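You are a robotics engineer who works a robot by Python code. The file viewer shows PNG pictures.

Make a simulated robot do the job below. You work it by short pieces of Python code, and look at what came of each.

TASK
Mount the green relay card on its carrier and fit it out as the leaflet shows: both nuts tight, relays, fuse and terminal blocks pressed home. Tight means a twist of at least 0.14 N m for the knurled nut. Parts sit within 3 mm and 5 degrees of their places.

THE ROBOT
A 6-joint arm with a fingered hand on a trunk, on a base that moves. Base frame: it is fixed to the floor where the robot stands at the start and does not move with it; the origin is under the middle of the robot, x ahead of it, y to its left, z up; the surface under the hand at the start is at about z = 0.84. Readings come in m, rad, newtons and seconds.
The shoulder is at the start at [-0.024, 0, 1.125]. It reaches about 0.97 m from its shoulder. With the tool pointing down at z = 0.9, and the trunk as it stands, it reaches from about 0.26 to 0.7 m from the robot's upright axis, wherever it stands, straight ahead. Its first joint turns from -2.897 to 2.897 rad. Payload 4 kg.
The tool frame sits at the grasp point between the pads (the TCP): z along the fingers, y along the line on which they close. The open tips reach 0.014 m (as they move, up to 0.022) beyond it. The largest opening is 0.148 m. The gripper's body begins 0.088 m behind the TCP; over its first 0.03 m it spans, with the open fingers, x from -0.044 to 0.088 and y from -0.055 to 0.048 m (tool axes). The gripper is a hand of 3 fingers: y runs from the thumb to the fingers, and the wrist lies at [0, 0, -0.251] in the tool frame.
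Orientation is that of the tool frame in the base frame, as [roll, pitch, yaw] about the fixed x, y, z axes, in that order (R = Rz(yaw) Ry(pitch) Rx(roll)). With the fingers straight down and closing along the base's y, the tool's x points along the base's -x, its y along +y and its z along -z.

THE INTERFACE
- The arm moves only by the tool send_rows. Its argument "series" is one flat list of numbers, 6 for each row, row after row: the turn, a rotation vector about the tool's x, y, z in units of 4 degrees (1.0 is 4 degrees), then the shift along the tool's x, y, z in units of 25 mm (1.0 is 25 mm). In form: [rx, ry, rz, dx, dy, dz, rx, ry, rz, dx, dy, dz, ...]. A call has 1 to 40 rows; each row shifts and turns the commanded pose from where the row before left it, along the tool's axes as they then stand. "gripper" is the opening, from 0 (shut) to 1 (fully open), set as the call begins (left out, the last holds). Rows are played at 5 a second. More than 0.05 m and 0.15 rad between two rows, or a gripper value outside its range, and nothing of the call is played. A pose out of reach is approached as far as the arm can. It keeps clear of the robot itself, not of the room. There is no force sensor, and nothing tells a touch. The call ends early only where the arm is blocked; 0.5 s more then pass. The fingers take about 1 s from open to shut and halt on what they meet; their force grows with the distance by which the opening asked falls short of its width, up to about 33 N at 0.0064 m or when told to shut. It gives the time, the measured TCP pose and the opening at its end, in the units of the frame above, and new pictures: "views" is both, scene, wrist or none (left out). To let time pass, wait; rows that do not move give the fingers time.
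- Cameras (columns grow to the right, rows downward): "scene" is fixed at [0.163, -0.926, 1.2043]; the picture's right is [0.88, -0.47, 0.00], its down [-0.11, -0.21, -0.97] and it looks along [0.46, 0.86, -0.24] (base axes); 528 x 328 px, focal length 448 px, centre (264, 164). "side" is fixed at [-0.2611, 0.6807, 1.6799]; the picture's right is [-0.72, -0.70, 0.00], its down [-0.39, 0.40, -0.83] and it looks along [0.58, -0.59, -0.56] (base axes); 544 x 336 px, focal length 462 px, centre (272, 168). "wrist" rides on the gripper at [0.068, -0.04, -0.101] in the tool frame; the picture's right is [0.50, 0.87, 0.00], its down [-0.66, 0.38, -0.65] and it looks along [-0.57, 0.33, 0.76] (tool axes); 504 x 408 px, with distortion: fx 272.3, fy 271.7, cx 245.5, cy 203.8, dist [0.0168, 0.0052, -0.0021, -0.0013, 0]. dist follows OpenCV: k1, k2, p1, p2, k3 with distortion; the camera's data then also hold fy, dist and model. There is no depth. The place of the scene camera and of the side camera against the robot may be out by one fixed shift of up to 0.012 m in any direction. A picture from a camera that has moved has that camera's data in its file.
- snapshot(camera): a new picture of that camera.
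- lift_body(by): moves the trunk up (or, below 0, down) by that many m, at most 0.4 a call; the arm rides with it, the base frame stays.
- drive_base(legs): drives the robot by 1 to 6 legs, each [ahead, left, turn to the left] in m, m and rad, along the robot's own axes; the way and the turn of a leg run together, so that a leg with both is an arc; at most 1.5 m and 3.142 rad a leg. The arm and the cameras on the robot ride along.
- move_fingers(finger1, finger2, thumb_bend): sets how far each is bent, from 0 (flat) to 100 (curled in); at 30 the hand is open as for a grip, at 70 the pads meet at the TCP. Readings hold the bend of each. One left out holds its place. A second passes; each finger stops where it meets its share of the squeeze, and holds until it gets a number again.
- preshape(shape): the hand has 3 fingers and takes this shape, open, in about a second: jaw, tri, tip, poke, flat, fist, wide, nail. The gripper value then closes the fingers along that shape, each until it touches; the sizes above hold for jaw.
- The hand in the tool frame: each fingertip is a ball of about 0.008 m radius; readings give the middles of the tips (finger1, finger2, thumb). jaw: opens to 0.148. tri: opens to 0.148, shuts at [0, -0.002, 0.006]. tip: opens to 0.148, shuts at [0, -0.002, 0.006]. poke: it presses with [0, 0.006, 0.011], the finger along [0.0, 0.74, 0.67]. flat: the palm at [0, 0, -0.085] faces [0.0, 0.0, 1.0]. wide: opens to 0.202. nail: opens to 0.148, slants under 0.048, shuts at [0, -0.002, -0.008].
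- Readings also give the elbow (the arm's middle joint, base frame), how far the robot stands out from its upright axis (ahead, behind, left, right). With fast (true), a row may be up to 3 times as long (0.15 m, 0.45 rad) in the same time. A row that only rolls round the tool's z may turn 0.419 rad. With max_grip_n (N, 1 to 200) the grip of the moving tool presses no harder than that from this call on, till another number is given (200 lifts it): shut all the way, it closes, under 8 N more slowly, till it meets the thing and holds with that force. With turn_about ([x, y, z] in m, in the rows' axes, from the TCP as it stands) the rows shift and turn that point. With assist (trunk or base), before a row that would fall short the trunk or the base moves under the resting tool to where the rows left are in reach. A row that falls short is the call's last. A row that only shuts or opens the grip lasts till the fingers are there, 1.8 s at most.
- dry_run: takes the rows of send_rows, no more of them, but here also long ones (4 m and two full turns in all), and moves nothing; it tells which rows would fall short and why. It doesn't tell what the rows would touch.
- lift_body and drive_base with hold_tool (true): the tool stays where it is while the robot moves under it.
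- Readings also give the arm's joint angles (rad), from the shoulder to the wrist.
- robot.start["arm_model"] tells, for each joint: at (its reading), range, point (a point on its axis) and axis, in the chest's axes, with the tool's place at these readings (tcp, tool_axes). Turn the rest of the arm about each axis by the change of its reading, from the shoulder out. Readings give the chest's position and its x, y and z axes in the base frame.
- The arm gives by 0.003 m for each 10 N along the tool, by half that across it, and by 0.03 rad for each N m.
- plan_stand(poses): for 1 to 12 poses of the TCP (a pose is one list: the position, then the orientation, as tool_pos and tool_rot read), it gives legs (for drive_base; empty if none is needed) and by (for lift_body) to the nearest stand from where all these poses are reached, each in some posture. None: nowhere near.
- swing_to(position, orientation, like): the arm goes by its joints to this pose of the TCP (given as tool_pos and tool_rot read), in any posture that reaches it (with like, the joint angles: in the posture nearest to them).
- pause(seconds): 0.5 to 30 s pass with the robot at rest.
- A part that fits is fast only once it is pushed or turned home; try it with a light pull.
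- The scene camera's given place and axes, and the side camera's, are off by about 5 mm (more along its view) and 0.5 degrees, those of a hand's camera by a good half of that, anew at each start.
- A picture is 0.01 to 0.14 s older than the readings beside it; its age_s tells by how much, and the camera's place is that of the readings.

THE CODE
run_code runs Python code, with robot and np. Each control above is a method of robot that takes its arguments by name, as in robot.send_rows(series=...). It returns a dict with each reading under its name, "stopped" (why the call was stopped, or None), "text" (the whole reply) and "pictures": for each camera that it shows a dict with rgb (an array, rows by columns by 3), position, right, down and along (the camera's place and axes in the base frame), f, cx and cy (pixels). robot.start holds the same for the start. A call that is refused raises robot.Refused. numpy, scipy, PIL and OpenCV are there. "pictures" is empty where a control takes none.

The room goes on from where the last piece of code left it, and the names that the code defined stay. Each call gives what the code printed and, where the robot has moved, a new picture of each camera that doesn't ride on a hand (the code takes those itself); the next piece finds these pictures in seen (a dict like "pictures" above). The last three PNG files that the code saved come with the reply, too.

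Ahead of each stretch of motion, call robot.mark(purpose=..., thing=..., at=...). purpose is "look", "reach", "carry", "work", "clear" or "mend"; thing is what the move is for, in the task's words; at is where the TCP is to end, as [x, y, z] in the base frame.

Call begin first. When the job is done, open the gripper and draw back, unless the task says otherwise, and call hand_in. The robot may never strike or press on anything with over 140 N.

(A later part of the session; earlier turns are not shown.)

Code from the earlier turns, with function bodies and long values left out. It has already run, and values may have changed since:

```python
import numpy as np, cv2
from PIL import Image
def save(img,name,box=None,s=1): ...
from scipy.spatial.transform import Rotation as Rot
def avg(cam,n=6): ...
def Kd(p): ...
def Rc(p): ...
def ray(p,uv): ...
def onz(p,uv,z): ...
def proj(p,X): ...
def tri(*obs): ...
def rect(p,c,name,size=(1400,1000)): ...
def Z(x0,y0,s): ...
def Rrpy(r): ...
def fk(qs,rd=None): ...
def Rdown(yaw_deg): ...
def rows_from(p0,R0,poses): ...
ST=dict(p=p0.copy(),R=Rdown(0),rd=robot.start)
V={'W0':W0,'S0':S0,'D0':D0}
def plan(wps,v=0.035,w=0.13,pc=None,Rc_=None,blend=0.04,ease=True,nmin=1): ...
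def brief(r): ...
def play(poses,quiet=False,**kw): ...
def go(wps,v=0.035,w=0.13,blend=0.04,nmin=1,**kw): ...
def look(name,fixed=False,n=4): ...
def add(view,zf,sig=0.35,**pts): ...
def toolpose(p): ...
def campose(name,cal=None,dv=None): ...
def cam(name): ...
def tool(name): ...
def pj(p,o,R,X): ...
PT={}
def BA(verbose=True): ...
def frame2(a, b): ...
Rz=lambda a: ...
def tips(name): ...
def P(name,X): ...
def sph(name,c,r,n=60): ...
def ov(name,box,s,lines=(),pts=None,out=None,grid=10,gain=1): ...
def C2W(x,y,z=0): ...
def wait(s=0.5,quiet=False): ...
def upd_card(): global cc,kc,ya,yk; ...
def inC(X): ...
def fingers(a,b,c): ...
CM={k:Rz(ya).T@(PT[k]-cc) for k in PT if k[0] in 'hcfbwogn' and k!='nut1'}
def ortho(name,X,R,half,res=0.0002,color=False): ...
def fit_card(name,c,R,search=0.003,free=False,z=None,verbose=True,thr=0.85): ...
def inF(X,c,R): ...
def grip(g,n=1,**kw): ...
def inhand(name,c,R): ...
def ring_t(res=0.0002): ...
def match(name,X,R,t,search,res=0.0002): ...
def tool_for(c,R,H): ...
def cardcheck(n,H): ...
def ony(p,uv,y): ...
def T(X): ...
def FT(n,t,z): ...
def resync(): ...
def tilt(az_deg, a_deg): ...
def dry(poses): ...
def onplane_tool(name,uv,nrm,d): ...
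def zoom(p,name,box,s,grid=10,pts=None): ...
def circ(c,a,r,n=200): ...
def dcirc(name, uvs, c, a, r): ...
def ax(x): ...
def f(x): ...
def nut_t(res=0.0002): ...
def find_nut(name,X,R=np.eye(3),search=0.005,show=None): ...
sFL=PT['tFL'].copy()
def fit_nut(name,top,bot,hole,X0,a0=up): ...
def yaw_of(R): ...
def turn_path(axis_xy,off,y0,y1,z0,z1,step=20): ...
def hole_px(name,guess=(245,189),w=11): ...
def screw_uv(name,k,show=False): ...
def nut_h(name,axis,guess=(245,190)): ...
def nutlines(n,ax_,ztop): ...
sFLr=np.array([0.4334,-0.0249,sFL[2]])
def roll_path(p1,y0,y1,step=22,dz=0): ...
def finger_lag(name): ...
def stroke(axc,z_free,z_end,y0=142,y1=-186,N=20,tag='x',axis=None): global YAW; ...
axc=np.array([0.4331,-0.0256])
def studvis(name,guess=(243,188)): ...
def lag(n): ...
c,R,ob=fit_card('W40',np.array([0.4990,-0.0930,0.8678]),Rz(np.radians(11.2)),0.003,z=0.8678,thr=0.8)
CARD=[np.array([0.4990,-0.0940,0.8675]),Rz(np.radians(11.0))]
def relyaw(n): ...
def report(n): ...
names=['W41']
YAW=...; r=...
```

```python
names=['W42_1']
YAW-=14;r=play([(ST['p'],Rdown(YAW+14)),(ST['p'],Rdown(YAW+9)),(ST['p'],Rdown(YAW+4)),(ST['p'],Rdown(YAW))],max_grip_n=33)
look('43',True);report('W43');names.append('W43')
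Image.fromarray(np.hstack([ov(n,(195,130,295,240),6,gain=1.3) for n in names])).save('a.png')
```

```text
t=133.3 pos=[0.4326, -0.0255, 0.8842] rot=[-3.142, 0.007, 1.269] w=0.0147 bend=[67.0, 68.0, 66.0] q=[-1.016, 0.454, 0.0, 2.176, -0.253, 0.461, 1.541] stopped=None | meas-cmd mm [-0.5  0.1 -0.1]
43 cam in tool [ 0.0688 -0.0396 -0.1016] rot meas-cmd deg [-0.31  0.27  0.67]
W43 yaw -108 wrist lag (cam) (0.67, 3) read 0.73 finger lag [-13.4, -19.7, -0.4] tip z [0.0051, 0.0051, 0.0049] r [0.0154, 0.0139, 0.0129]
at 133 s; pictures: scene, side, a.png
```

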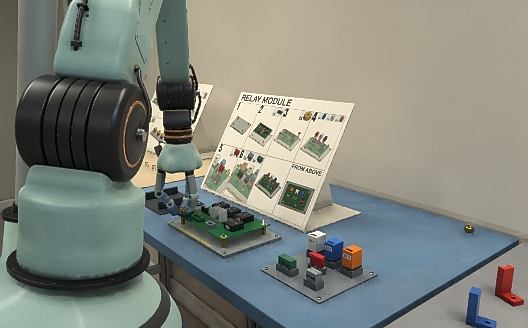

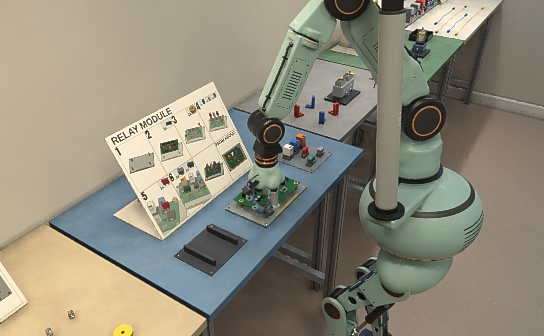

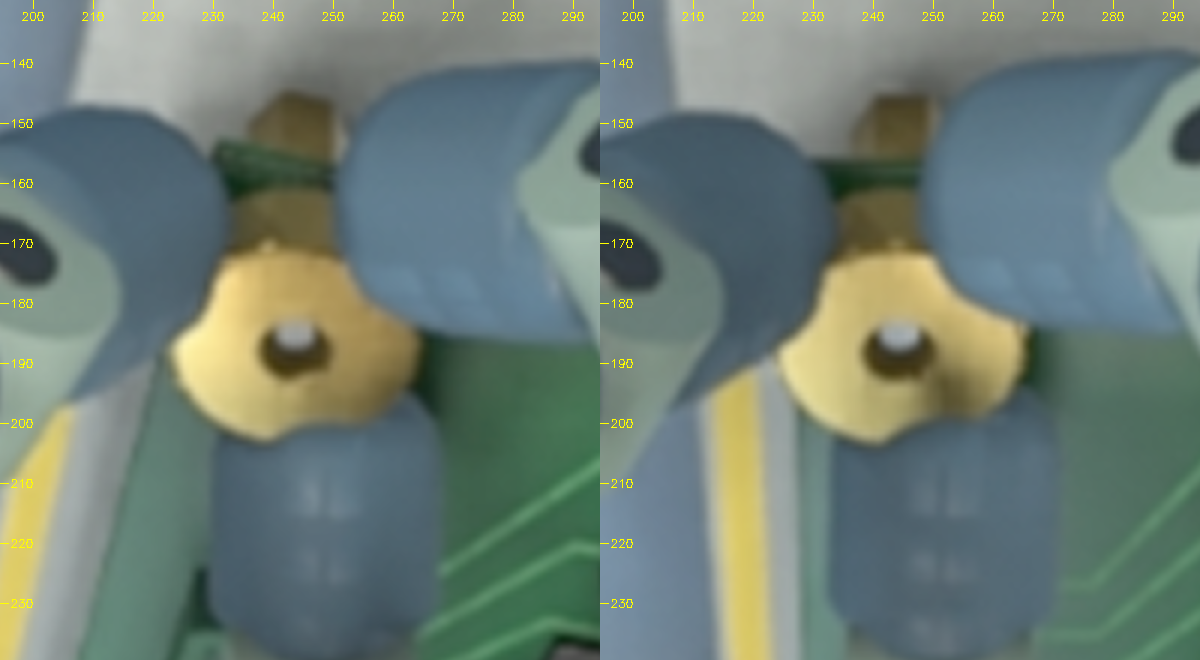

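```python
robot.mark(purpose='clear',thing='knurled nut on the front left stud',at=[sFL[0],sFL[1],0.93])
r=grip(0.2)
look('44');report('W44')
ov('W44',(195,130,295,240),6,gain=1.3,out='b.png')
n2=PT['nut2'].copy();n2[2]=0.8498
robot.mark(purpose='reach',thing='knurled nut (far one)',at=[n2[0],n2[1],0.855])
Tl=tilt(2,4.6);R2=Tl@Rdown(41.3)
path=plan([(ST['p']+[0,0,0.05],Rdown(-100)),(FT(540,-400,960),Rdown(-20)),(FT(760,-515,945),R2),(n2-R2[:,2]*0.045+[-0.012,0,0],R2)],v=0.035,w=0.14,blend=0.025)
print(len(path),dry(path))
r=play(path);print(r['fingertips'])
look('45',True)
Y,sc=find_nut('W45',n2,search=0.008,show='c.png');print(Y,T(Y),sc,'tool',T(tool('W45')[0]))
zoom(V['W45'],'a.png',(0,0,504,408),2,20)
```

```text
t=134.6 pos=[0.4337, -0.0245, 0.8855] rot=[3.142, 0.005, 1.26] w=0.0331 bend=[61.0, 61.0, 62.0] q=[-1.016, 0.452, 0.0, 2.175, -0.257, 0.463, 1.552] stopped=None 
 tips [[0.0213, 0.0133, 0.0055], [-0.0233, 0.0118, 0.0067], [-0.0001, -0.0231, 0.0063]] | meas-cmd mm [0.6 1.1 1.2]
44 cam in tool [ 0.068  -0.0407 -0.1006] rot meas-cmd deg [-0.28  0.11  0.27]
W44 yaw -108 wrist lag (cam) (0.12, 4) read 0.27 finger lag [2.0, 3.1, -0.2] tip z [0.0055, 0.0067, 0.0063] r [0.0251, 0.0261, 0.0231]
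25 every row is in reach
t=140.0 pos=[0.9473, -0.3439, 0.8936] rot=[-3.088, 0.057, -2.414] w=0.0303 bend=[62.0, 62.0, 62.0] q=[-0.031, 1.108, 0.0, 0.632, -0.01, 1.192, -2.26] stopped=None | meas-cmd mm [ 1.7  1.2 -1.1]
[[0.0193, 0.0123, 0.0063], [-0.02, 0.0124, 0.0056], [-0.0001, -0.0231, 0.0063]]
45 cam in tool [ 0.0686 -0.038  -0.1022] rot meas-cmd deg [-0.37  0.11  0.19]
[ 0.9612 -0.3472  0.8498] [ 874.1 -529.6  849.8] 0.8254038 tool [ 860.5 -523.3  893.8]
at 140 s; pictures: scene, side, b.png, c.png, a.png
```

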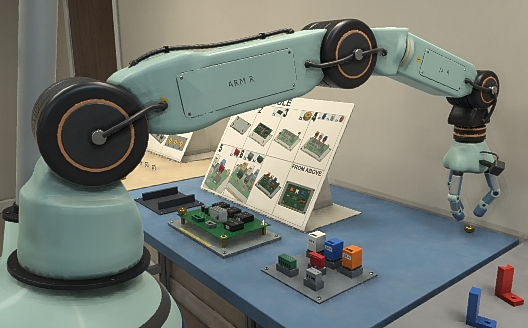

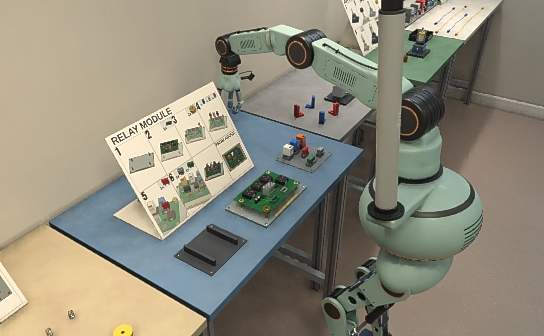

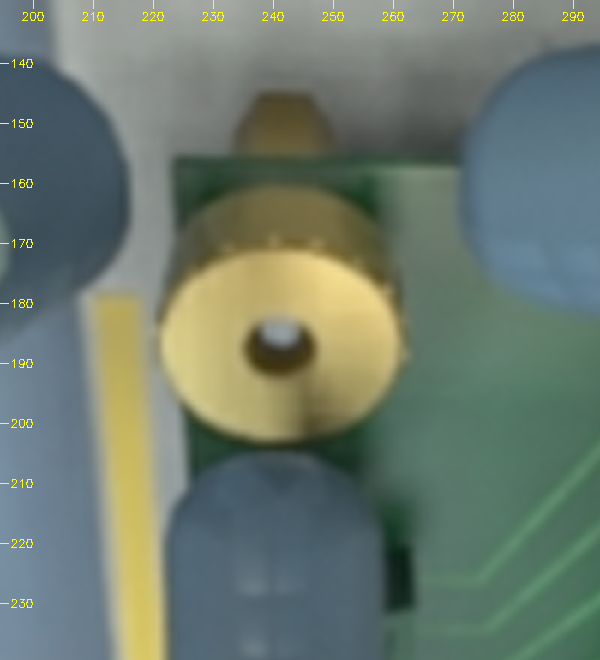

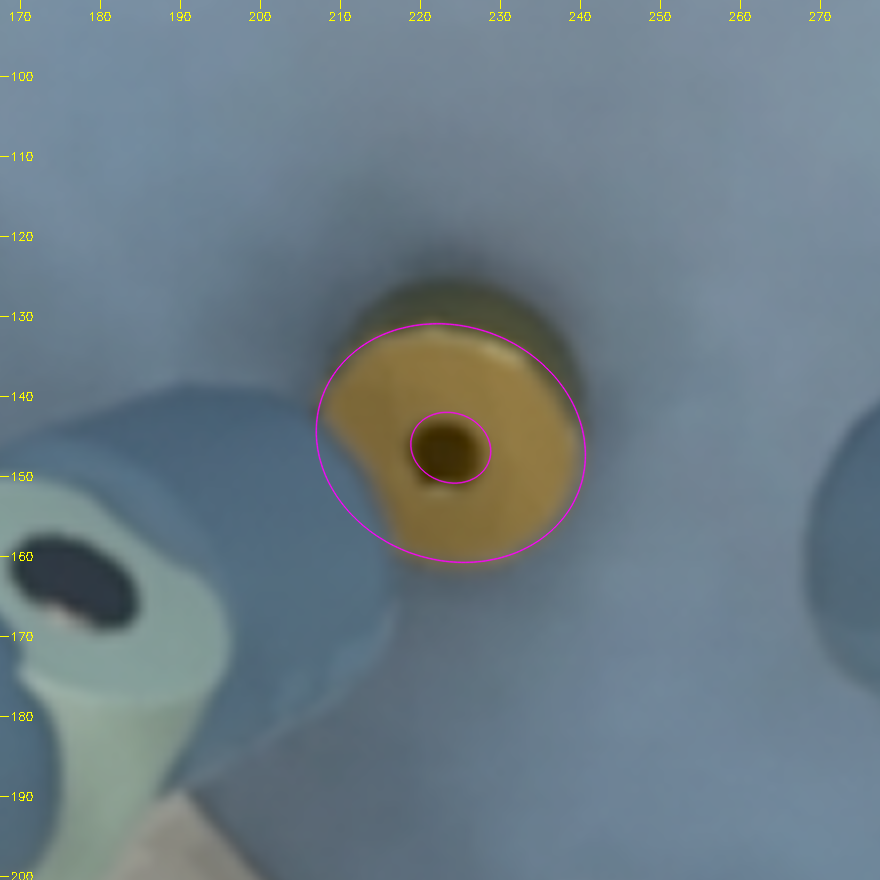

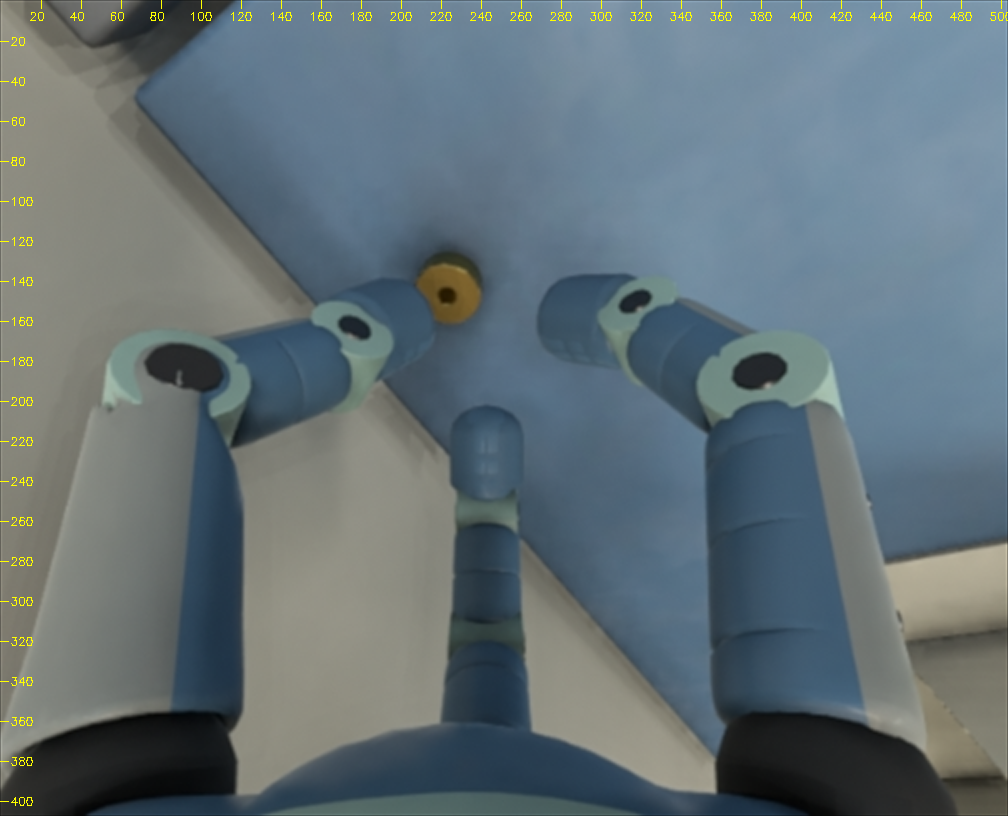

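```python
n2=Y.copy();OFF=np.array([-0.0012,-0.0014,0.0008])
for a in (3.4,3.6,3.8,4.0,4.2):
    R_=tilt(2,a)@Rdown(41.3);print(a,dry([(n2+OFF-R_[:,2]*0.02,R_),(n2+OFF-R_[:,2]*0.005,R_)])[:70])
R2=Rot.from_rotvec([np.radians(0.3),0,0]).as_matrix()@tilt(2,4.1)@Rdown(41.3)
r=go([(n2+OFF-R2[:,2]*0.021,R2)],v=0.008)
look('46',True)
Y,sc=find_nut('W46',n2,search=0.005,show='c.png');t,Rt=tool('W46');print(Y,sc,'tool',t,'nut in tool',Rt.T@(Y-t),'tips z',tips('W46')[:,2])
```

```text
3.4 every row is in reach
3.6 every row is in reach
3.8 every row is in reach
4.0 every row is in reach
4.2 every row is in reach
t=141.5 pos=[0.9591, -0.346, 0.871] rot=[-3.097, 0.055, -2.418] w=0.0303 bend=[62.0, 62.0, 62.0] q=[-0.024, 1.267, 0.0, 0.368, -0.005, 1.304, -2.269] stopped=None | meas-cmd mm [ 0.6  2.8 -0.5]
46 cam in tool [ 0.0691 -0.0408 -0.1018] rot meas-cmd deg [-0.31 -0.08  0.1 ]
[ 0.962  -0.3478  0.8498] 0.9118363 tool [ 0.959  -0.3472  0.8709] nut in tool [-0.0007 -0.0015  0.0212] tips z [0.863  0.8658 0.8657]
at 142 s; pictures: scene, side, c.png
```

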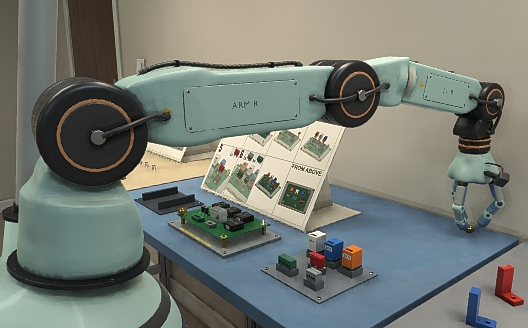

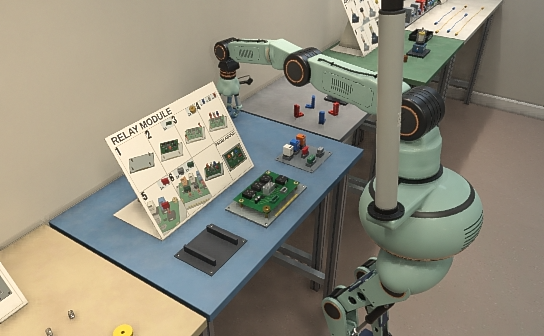

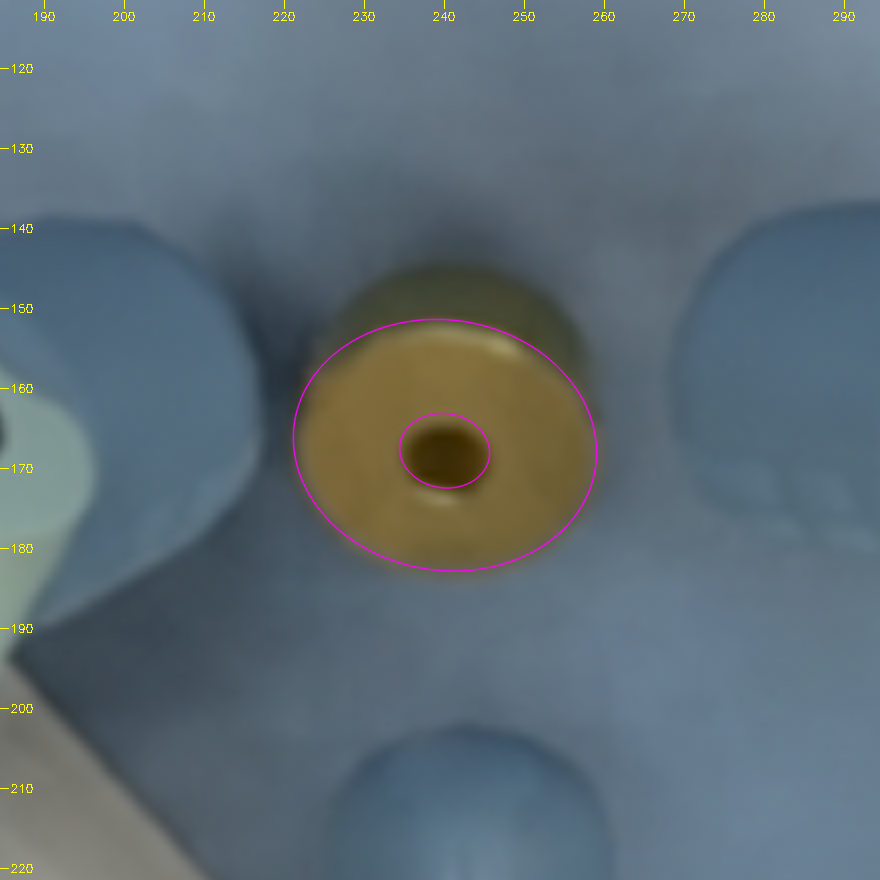

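```python
tgt=ST['p']+Rt@np.array([-0.0007,-0.002,0.0163])
R3=Rot.from_rotvec([np.radians(0.3),0,0]).as_matrix()@tilt(2,3.7)@Rdown(41.3)
path=plan([(tgt,R3)],v=0.005);print(dry(path))
r=play(path)
look('47');t,Rt=tool('W47')
Y,sc=find_nut('W47',Y,search=0.004,show='c.png');print(Y,sc,'tool',t,'nut in tool',Rt.T@(Y-t),'tips z',tips('W47')[:,2],ST['rd']['fingertips'])
```

```text
would fall short: row 5 (row 5: the arm is stretched; short by 0.004 m and 0.0 rad; no clear posture reaches the last pose from here; it does with the base 0.1 m ahead and 0.0 to the left; it does with the tool turned by [-0.017, -0.262, 0.0] rad about the base axes; with assist the robot looks for a place from which the rows are in reach)
t=142.7 pos=[0.9606, -0.3457, 0.8601] rot=[-3.101, 0.053, -2.417] w=0.0303 bend=[62.0, 62.0, 62.0] q=[-0.023, 1.363, 0.0, 0.201, 0.0, 1.379, -2.272] stopped=None | meas-cmd mm [-0.9  4.1  4.7]
47 cam in tool [ 0.0701 -0.0396 -0.1014] rot meas-cmd deg [-0.14 -0.07  0.11]
[ 0.962  -0.3468  0.8498] 0.9181221 tool [ 0.96   -0.3468  0.8599] nut in tool [-0.0009 -0.0009  0.0103] tips z [0.8521 0.8549 0.8546] [[0.0193, 0.0123, 0.0063], [-0.02, 0.0124, 0.0056], [-0.0001, -0.0231, 0.0063]]
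at 143 s; pictures: scene, side, c.png
```

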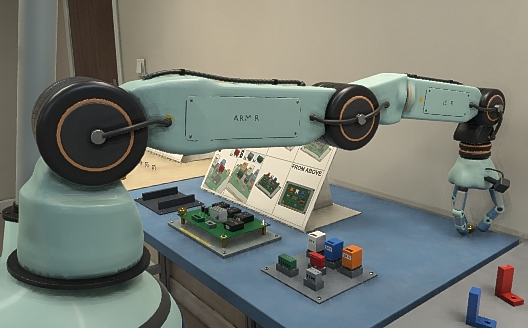

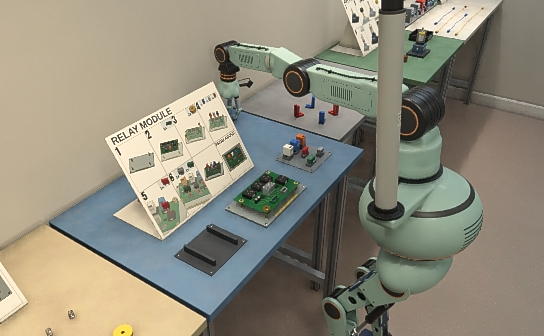

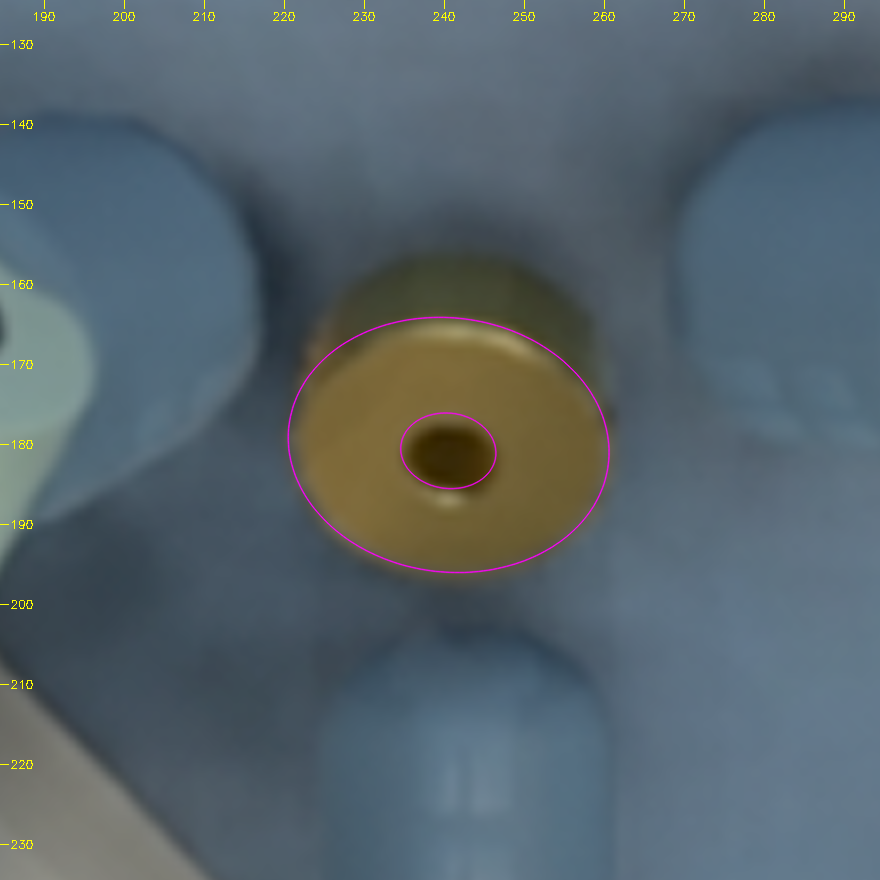

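```python
print(ST['rd']['text'])
print(robot.dry_run(series=[0.0]*6)['text'])
print('cmd as I had it',ST['p'],'path',[np.round(p_,4) for p_,_ in path])
print('tips meas',tips('W47'))
```

```text
time: 142.7
tool_pos: [0.9606, -0.3457, 0.8601]
tool_rot: [-3.101, 0.053, -2.417]
grip_width: 0.0303
shape: jaw
bend: [62.0, 62.0, 62.0]
fingertips: [[0.0193, 0.0123, 0.0063], [-0.02, 0.0124, 0.0056], [-0.0001, -0.0231, 0.0063]]
joint angles: [-0.023, 1.363, 0.0, 0.201, 0.0, 1.379, -2.272]
elbow: [0.5945, -0.352, 1.116]
out of reach, approached as far as the arm can: row 5 (row 5: the arm is stretched; short by 0.004 m and 0.0 rad)
joints allow a turn about the tool's z of: [5.236, -0.698]
trunk travel left (down, up): [-0.275, 0.042]
robot x, y, heading: [0.2464, -0.3629, -0.0]
stands out: [0.764, 0.278, 0.353, 0.26]
chest position: [0.19, -0.3649, 1.1287]
chest axes: [[0.9913, 0.0, -0.1317], [0.0, 1.0, 0.0], [0.1317, 0.0, 0.9913]]
every row is in reach
fingertips at the last pose, as now bent (base frame): [[0.938, -0.35, 0.852], [0.968, -0.324, 0.854], [0.976, -0.363, 0.855]]
cmd as I had it [ 0.9615 -0.3498  0.8554] path [array([ 0.9587, -0.3488,  0.8702]), array([ 0.9593, -0.349 ,  0.8673]), array([ 0.96  , -0.3493,  0.8635]), array([ 0.9607, -0.3495,  0.8596]), array([ 0.9612, -0.3497,  0.8568]), array([ 0.9615, -0.3498,  0.8554])]
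tips meas [[ 0.9379 -0.3503  0.8521]
 [ 0.9672 -0.3242  0.8549]
 [ 0.9758 -0.364   0.8546]]
at 143 s; pictures: scene, side
```

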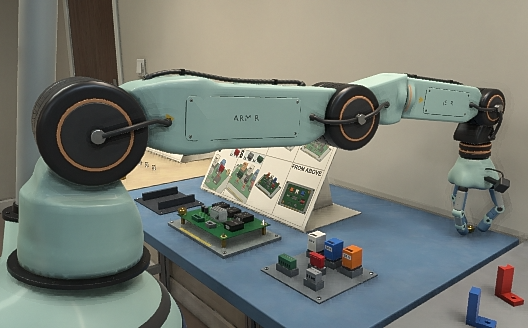

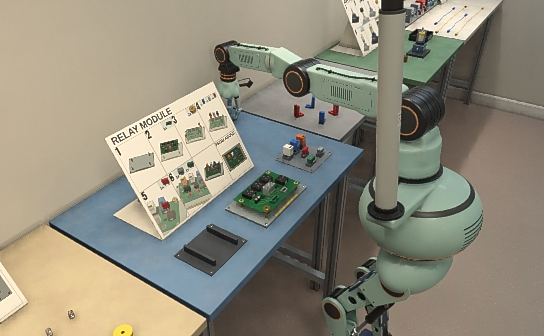

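```python
import re,json
def truecmd(verbose=True):
    rng=np.random.default_rng(1);A=[];B=[]
    ft=np.array(ST['rd']['fingertips']).mean(0)
    for d in [(1.9,0,0),(-1.9,0,0),(0,1.9,0),(0,-1.9,0),(0,0,1.9),(0,0,-1.9),(0,0,0),(0,0,0)]:
        d=np.array(d)+rng.uniform(-.002,.002,3)
        tx=robot.dry_run(series=[0,0,0]+[float(x) for x in d/0.025])['text']
        tp=np.array(json.loads(tx.split('(base frame): ')[1].split('\n')[0]))
        A.append(d+ft);B.append(tp.mean(0))
    A=np.array(A);B=np.array(B)
    R_=Rot.align_vectors(B-B.mean(0),A-A.mean(0))[0].as_matrix();p_=B.mean(0)-R_@A.mean(0)
    if verbose: print('true cmd',p_,'diff mm',np.round((p_-ST['p'])*1e3,1),'rot diff deg',np.round(np.degrees(Rot.from_matrix(R_@ST['R'].T).as_rotvec()),2),'res',np.abs(B-p_-A@R_.T).max())
    ST['p'],ST['R']=p_,R_
truecmd()
print('tilt',np.degrees(np.arccos(-ST['R'][2,2])),ST['R'][:,2])
for a in (3.7,3.9,4.1,4.3,4.5):
    R_=tilt(2,a)@Rdown(41.3);print(a,dry([(np.array([0.9612,-0.3466,0.8548]),R_)])[:90])
```

```text
Traceback (most recent call last):
  File "code72", line 15, in <module>
    truecmd()
    ~~~~~~~^^
  File "code72", line 8, in truecmd
    tx=robot.dry_run(series=[0,0,0]+[float(x) for x in d/0.025])['text']
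       ~~~~~~~~~~~~~^^^^^^^^^^^^^^^^^^^^^^^^^^^^^^^^^^^^^^^^^^^^
Refused: 76.00189145995203 is not a number from -60 to 60
at 143 s; pictures: none, as the robot has not moved
```

```python
def truecmd(verbose=True):
    rng=np.random.default_rng(1);A=[];B=[]
    ft=np.array(ST['rd']['fingertips']).mean(0)
    for d in [(1.4,0,0),(-1.4,0,0),(0,1.4,0),(0,-1.4,0),(0,0,1.4),(0,0,-1.4),(0,0,0),(0,0,0)]:
        d=np.array(d)+rng.uniform(-.002,.002,3)
        tx=robot.dry_run(series=[0,0,0]+[float(x) for x in d/0.025])['text']
        tp=np.array(json.loads(tx.split('(base frame): ')[1].split('\n')[0]))
        A.append(d+ft);B.append(tp.mean(0))
    A=np.array(A);B=np.array(B)
    R_=Rot.align_vectors(B-B.mean(0),A-A.mean(0))[0].as_matrix();p_=B.mean(0)-R_@A.mean(0)
    if verbose: print('true cmd',p_,'diff mm',np.round((p_-ST['p'])*1e3,1),'rot diff deg',np.round(np.degrees(Rot.from_matrix(R_@ST['R'].T).as_rotvec()),2),'res',np.abs(B-p_-A@R_.T).max())
    ST['p'],ST['R']=p_,R_
truecmd()
print('tilt',np.degrees(np.arccos(-ST['R'][2,2])),ST['R'][:,2])
for a in (3.7,3.9,4.1,4.3,4.5):
    R_=tilt(2,a)@Rdown(41.3);print(a,dry([(np.array([0.9612,-0.3466,0.8548]),R_)])[:90])
```

```text
true cmd [ 0.9603 -0.3464  0.8596] diff mm [-1.2  3.4  4.2] rot diff deg [-0.11 -0.03  0.2 ] res 0.0003485549413444599
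tilt 3.742466315326149 [ 0.065   0.0058 -0.9979]
3.7 every row is in reach
3.9 every row is in reach
4.1 every row is in reach
4.3 every row is in reach
4.5 every row is in reach
at 143 s; pictures: scene, side
```

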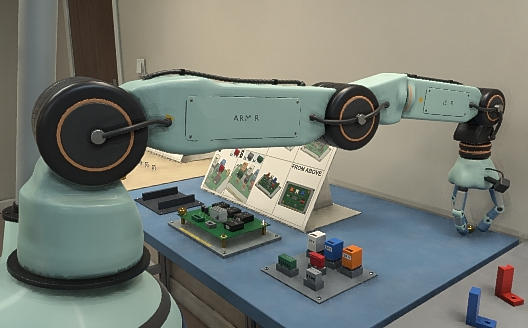

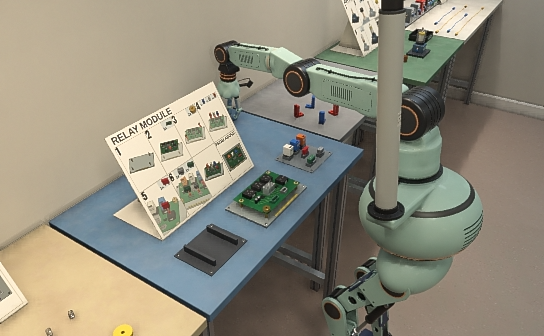

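```python
R3=tilt(4,3.9)@Rdown(41.4)
path=plan([(np.array([0.9612,-0.3466,0.8545]),R3)],v=0.003);print(dry(path))
r=play(path);print('out of reach' in r['text'])
look('48');t,Rt=tool('W48')
Y,sc=find_nut('W48',Y,search=0.004,show='a.png');print(Y,sc,'tool',t,'nut in tool',Rt.T@(Y-t),'tips z',tips('W48')[:,2],ST['rd']['fingertips'],hole_px('W48',(243,187)))
```

```text
every row is in reach
t=143.7 pos=[0.96, -0.3464, 0.8571] rot=[-3.104, 0.05, -2.418] w=0.0302 bend=[62.0, 62.0, 62.0] q=[-0.023, 1.358, 0.0, 0.227, 0.0, 1.361, -2.272] stopped=None | meas-cmd mm [-1.2  0.2  2.6]
False
48 cam in tool [ 0.0692 -0.0397 -0.101 ] rot meas-cmd deg [-0.    0.13  0.03]
[ 0.9628 -0.346   0.8498] 0.9222416 tool [ 0.9599 -0.3464  0.8567] nut in tool [-0.0021 -0.0014  0.0071] tips z [0.849  0.8516 0.8513] [[0.0193, 0.0121, 0.0063], [-0.02, 0.0124, 0.0056], [-0.0001, -0.0231, 0.0063]] [238.8538 186.8419]
at 144 s; pictures: scene, side, a.png
```

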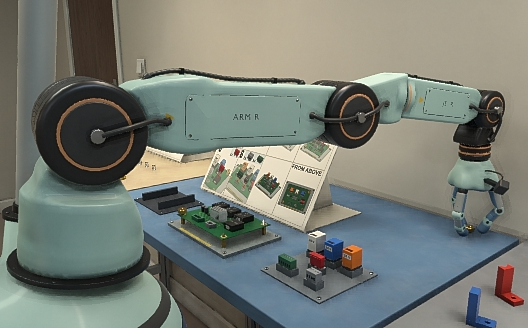

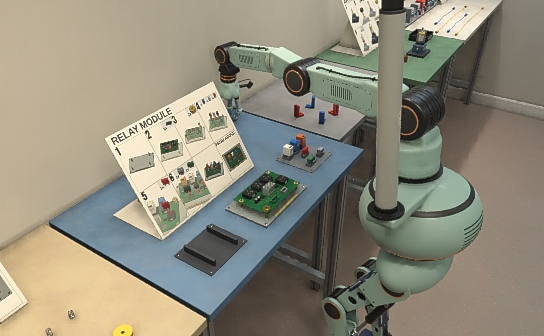

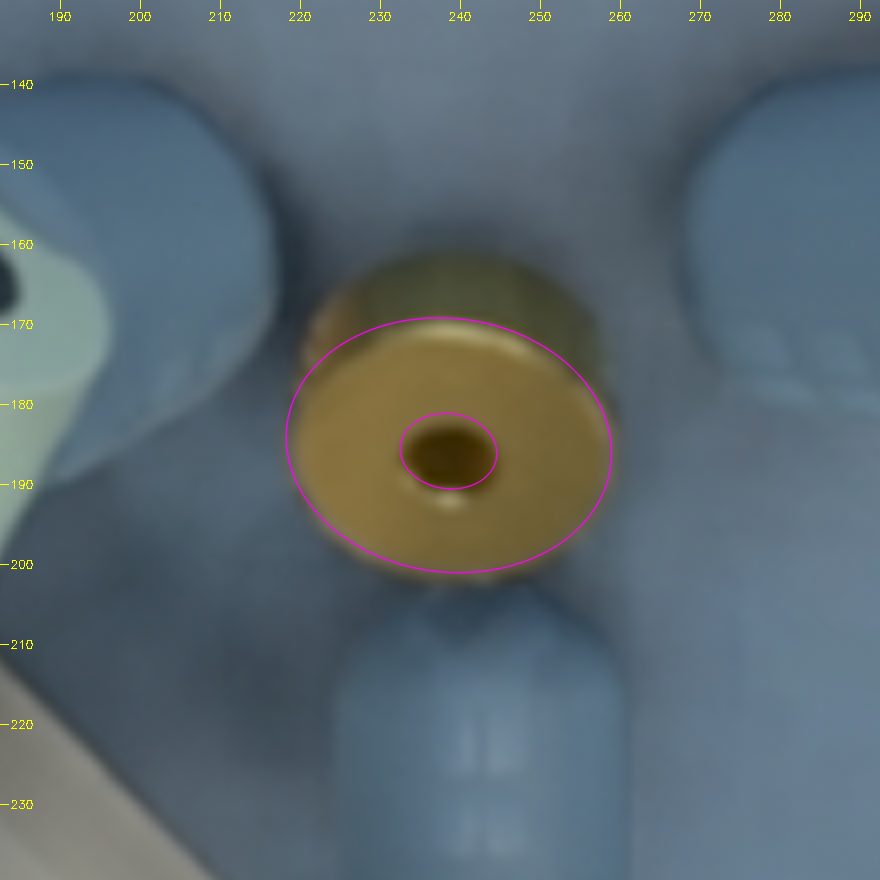

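```python
R3=tilt(4,4.1)@Rdown(41.4)
path=plan([(np.array([0.9620,-0.3466,0.8568]),R3),(np.array([0.9624,-0.3466,0.8558]),R3)],v=0.0015,blend=0.0003);print(len(path),dry(path))
r=play(path);print('out of reach' in r['text'])
look('49');t,Rt=tool('W49')
Y,sc=find_nut('W49',Y,search=0.004);print(Y,sc,'tool',t,'nut in tool',Rt.T@(Y-t),'tips z',tips('W49')[:,2],hole_px('W49',(243,187)))
if np.linalg.norm((Rt.T@(Y-t))[:2])<0.002:
    r=grip(0.0,max_grip_n=5)
    look('50',True);t,Rt=tool('W50');print('tool',t,'tips z',tips('W50')[:,2],hole_px('W50',(243,187)))
    Image.fromarray(np.hstack([ov(n,(200,135,290,225),7,gain=1.3) for n in ('W49','W50')])).save('a.png')
    ov('S50',(445,205,495,245),15,out='b.png',gain=1.3)
```

```text
5 every row is in reach
t=145.0 pos=[0.9616, -0.3473, 0.8566] rot=[-3.103, 0.054, -2.418] w=0.0308 bend=[62.0, 62.0, 62.0] q=[-0.021, 1.363, 0.0, 0.227, 0.0, 1.356, -2.272] stopped=None | meas-cmd mm [-0.8 -0.7  0.8]
False
49 cam in tool [ 0.0694 -0.0399 -0.1021] rot meas-cmd deg [0.11 0.21 0.08]
[ 0.9626 -0.3468  0.8498] 0.9197067 tool [ 0.9616 -0.3478  0.8563] nut in tool [-0.001   0.0004  0.0066] tips z [0.8503 0.8513 0.851 ] [242.8116 187.2475]
t=146.1 pos=[0.9614, -0.3473, 0.8566] rot=[-3.103, 0.054, -2.418] w=0.0171 bend=[66.0, 66.0, 66.0] q=[-0.021, 1.363, 0.0, 0.227, 0.0, 1.354, -2.272] stopped=None 
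 tips [[0.0134, 0.0078, 0.0041], [-0.0141, 0.0086, 0.0054], [0.0001, -0.0149, 0.0064]] | meas-cmd mm [-1.  -0.7  0.8]
50 cam in tool [ 0.0694 -0.0398 -0.1021] rot meas-cmd deg [0.11 0.22 0.08]
tool [ 0.9617 -0.3478  0.8564] tips z [0.8512 0.8514 0.8506] [243.8957 186.6564]
at 146 s; pictures: scene, side, a.png, b.png
```

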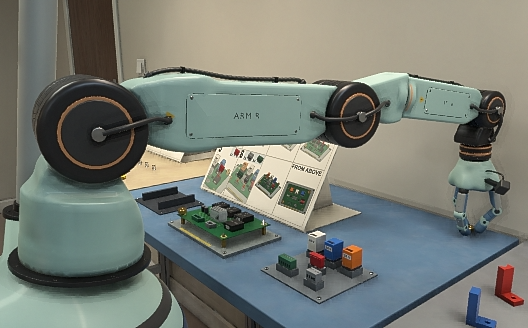

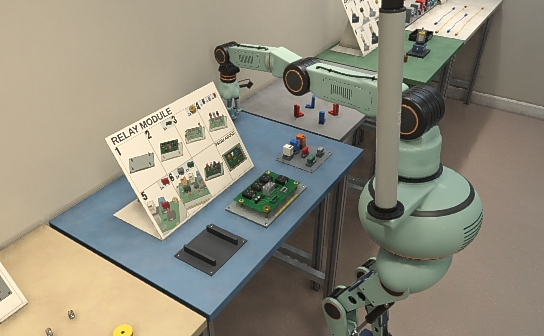

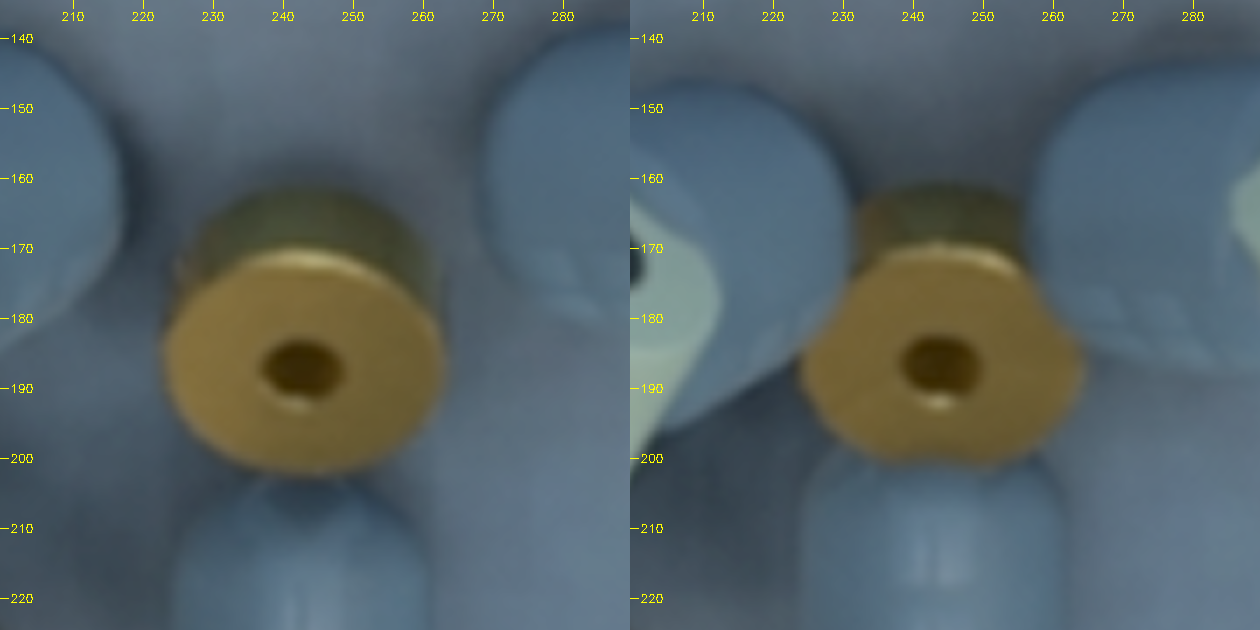

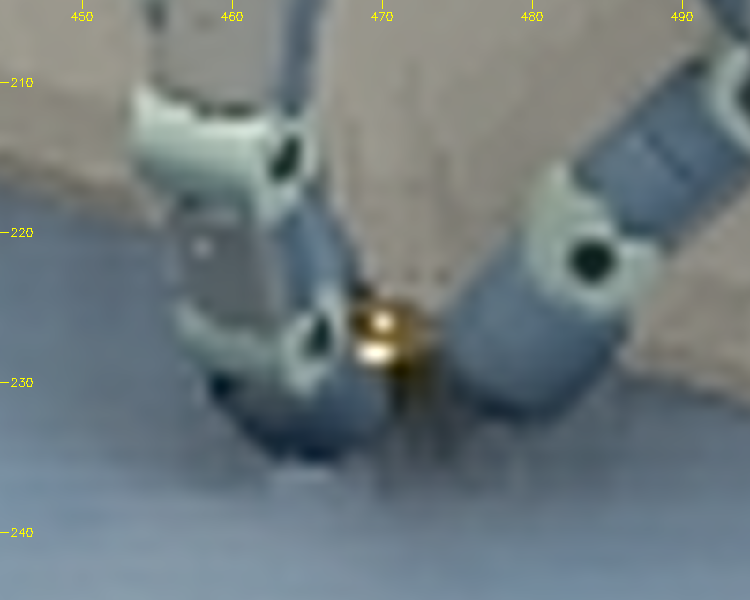

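```python
sBR=PT['tBR'].copy()
robot.mark(purpose='carry',thing='knurled nut (second)',at=[sBR[0],sBR[1],0.889])
p=ST['p'].copy()
r=go([(p+[-0.001,0,0.006],None),(p+[-0.03,0,0.018],None)],v=0.008,blend=0.004)
print(r['fingertips'])
look('51',True);print(hole_px('W51',(243,187)))
Image.fromarray(np.hstack([ov(n,(200,135,290,225),7,gain=1.3) for n in ('W50','W51')])).save('a.png')
```

```text
t=147.9 pos=[0.9334, -0.3475, 0.8751] rot=[-3.1, 0.055, -2.417] w=0.0159 bend=[65.0, 65.0, 66.0] q=[-0.023, 1.07, 0.0, 0.78, 0.0, 1.093, -2.271] stopped=None | meas-cmd mm [ 1.  -0.9  1.3]
[[0.0137, 0.0087, 0.0066], [-0.0138, 0.0081, 0.0054], [-0.0005, -0.0142, 0.0059]]
51 cam in tool [ 0.07   -0.0375 -0.1011] rot meas-cmd deg [0.01 0.19 0.1 ]
[244.8833 186.8487]
at 148 s; pictures: scene, side, a.png
```

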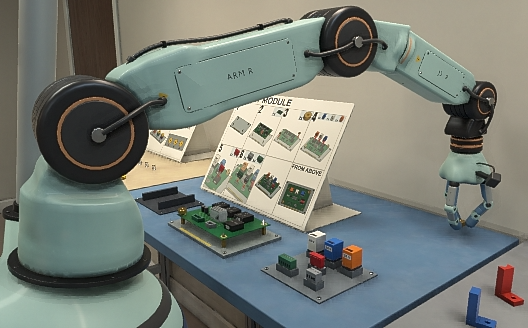

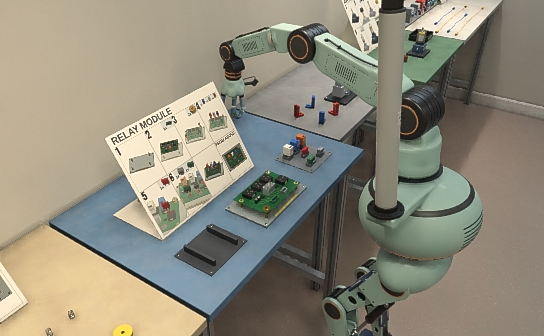

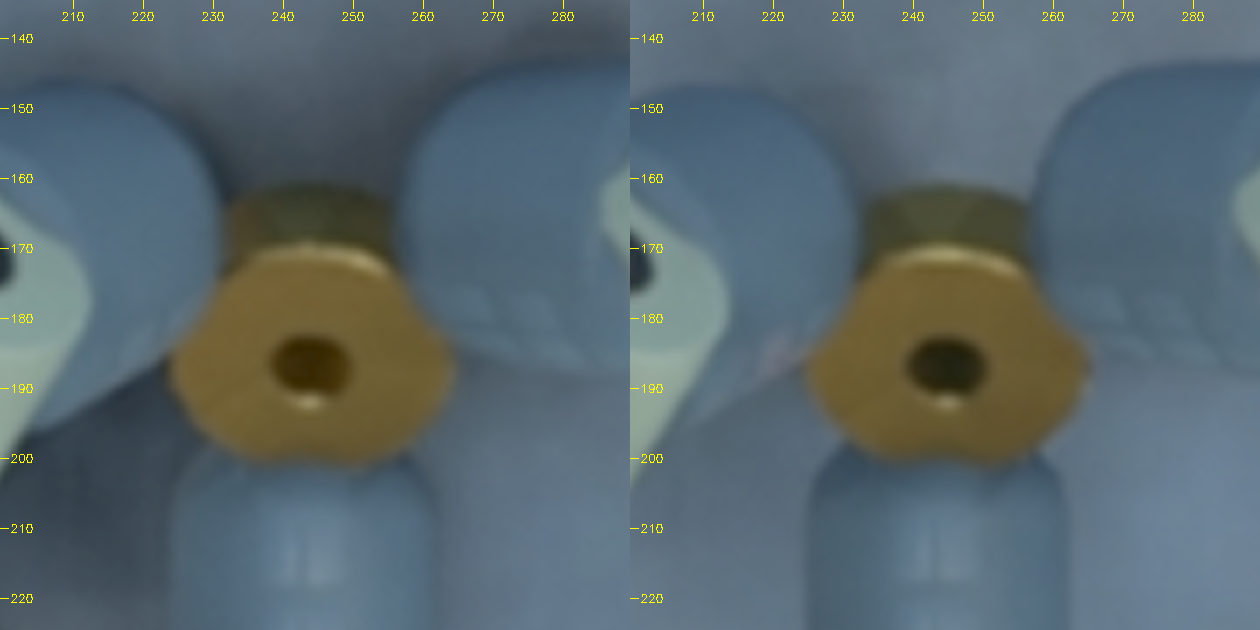

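```python
R1=Rdown(114);NH=np.array([0,0.0008,0.006])
pH=sBR+[0,0,0.020+0.012]-R1@NH
path=plan([(FT(740,-500,930),Rdown(50)),(FT(570,-420,950),Rdown(90)),(pH+[0,0,0.02],Rdown(110)),(pH,R1)],v=0.028,w=0.13,blend=0.03)
print(len(path),dry(path))
r=play(path);YAW=114
print(r['fingertips'])
look('52',True)
c,R,ob=fit_card('W52',CARD[0],CARD[1],0.003,z=0.8675,thr=0.8)
ov('W52',(0,0,504,408),2,pts=P('W52',[c+R@CM[k] for k in CM]+[PT[k] for k in PT if k[0] in 'spt']),out='a.png',grid=20)
ov('W52',(200,110,290,220),9,pts=P('W52',[sBR]),out='b.png',gain=1.3)
```

```text
20 every row is in reach
t=152.5 pos=[0.5611, -0.1614, 0.9157] rot=[-3.139, 0.002, -1.148] w=0.0157 bend=[66.0, 65.0, 67.0] q=[-0.545, 0.333, 0.0, 2.187, -0.134, 0.511, -2.906] stopped=None | meas-cmd mm [-2.5  0.4  0.9]
[[0.0151, 0.0083, 0.0052], [-0.0138, 0.0081, 0.0054], [-0.0005, -0.0142, 0.0059]]
52 cam in tool [ 0.0684 -0.0406 -0.1011] rot meas-cmd deg [0.19 0.01 0.17]
W52 card [ 0.499  -0.0935  0.8676] rpy [ 0.01  0.01 11.07] sd [0.2 0.2 0.3 1.  1.  1.5] ['hBR', 'bB', 'wR', 'wL', 'wB', 'oB', 'cap1'] rms 0.09
at 153 s; pictures: scene, side, a.png, b.png
```

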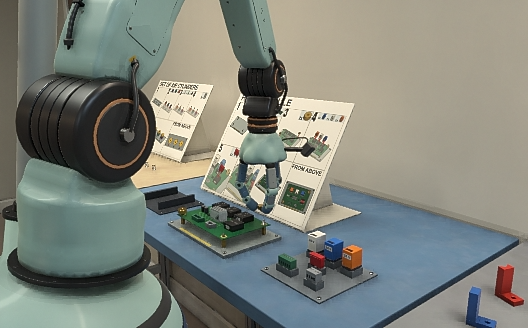

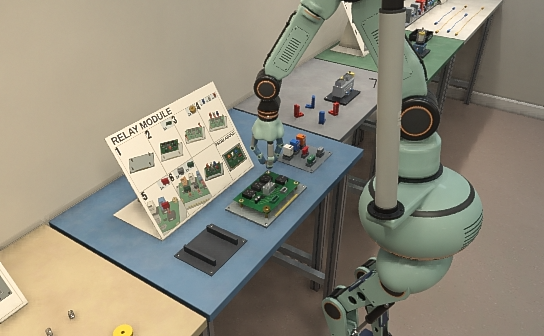

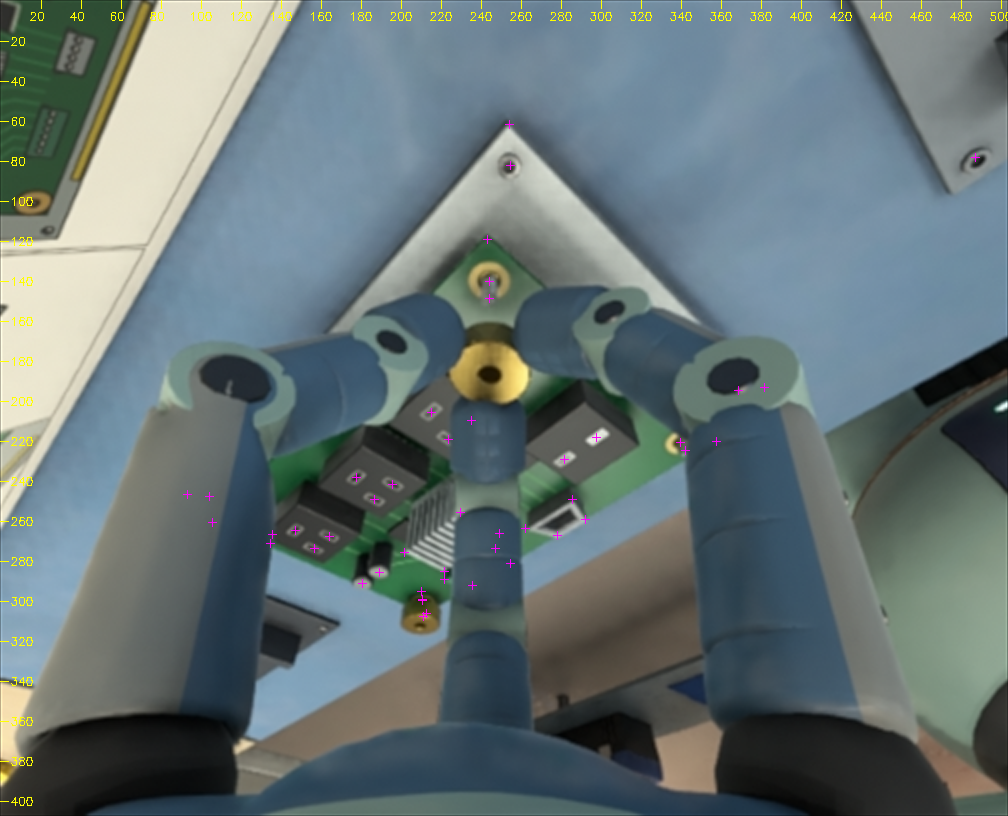

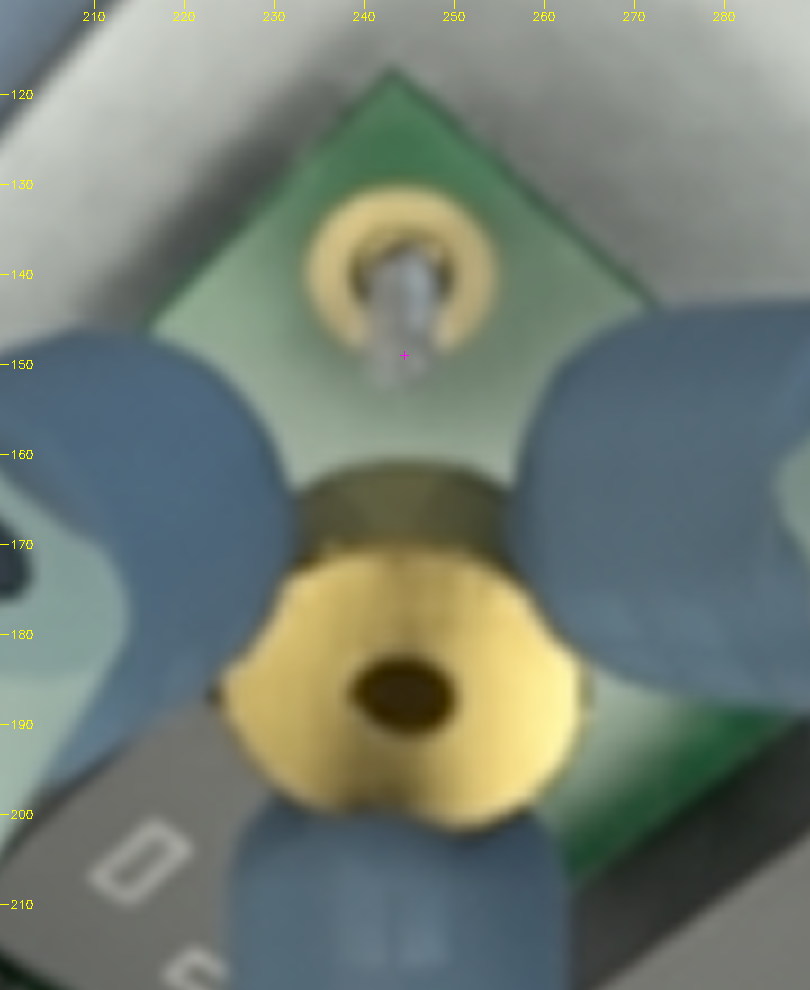

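```python
z=Z(200,110,9);t,Rt=tool('W52')
c_,a=fit_nut('W52',[z(*u) for u in [(217,695),(589,697),(405,547),(470,833),(545,795),(265,785)]],[z(405,458)],z(404,694),t+Rt@NH)
S=onz(cam('W52'),z(400,359),sBR[2]);e=(c_-a*0.009-S);print('stud',S,'model',sBR,'nut - stud',np.round(e*1e3,1),'in tool',Rt.T@(c_-t))
sBRr=S.copy()
p1=ST['p']-np.r_[e[:2],0]
dz=(c_[2]-0.012-S[2])+0.0038
r=go([(p1+[0,0,-0.006],R1),(p1+[0,0,-dz],R1)],v=0.005,blend=0.002)
print(r['fingertips'])
look('53',True);print(nut_h('W53',sBRr,(244,188)),tool('W53')[0])
Image.fromarray(np.hstack([ov(n,(200,135,290,225),7,gain=1.3) for n in ('W52','W53')])).save('a.png')
ov('S53',(235,195,290,240),15,out='b.png',gain=1.3)
```

```text
nut top [ 0.5612 -0.1609  0.9102] tilt deg [-3.1  2.3] res [-0.8 -0.3  0.8 -0.5 -0.8 -0.6 -1.4 -0.3  0.6  1. ]
stud [ 0.5628 -0.1617  0.8768] model [ 0.5628 -0.1622  0.8768] nut - stud [-2.   0.4 24.4] in tool [-0.0003  0.0009  0.0056]
t=154.6 pos=[0.565, -0.1613, 0.8903] rot=[-3.141, 0.002, -1.148] w=0.0154 bend=[65.0, 65.0, 67.0] q=[-0.536, 0.398, 0.0, 2.185, -0.148, 0.449, -2.899] stopped=None | meas-cmd mm [-0.5  0.9  0.8]
[[0.0156, 0.0092, 0.0057], [-0.0138, 0.0081, 0.0054], [-0.0005, -0.0142, 0.0059]]
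53 cam in tool [ 0.0699 -0.0394 -0.1002] rot meas-cmd deg [0.1  0.01 0.26]
(np.float64(0.8850499999999988), array([244.95, 189.94]), array([ 1.6, -0. ])) [ 0.5654 -0.1615  0.89  ]
at 155 s; pictures: scene, side, a.png, b.png
```

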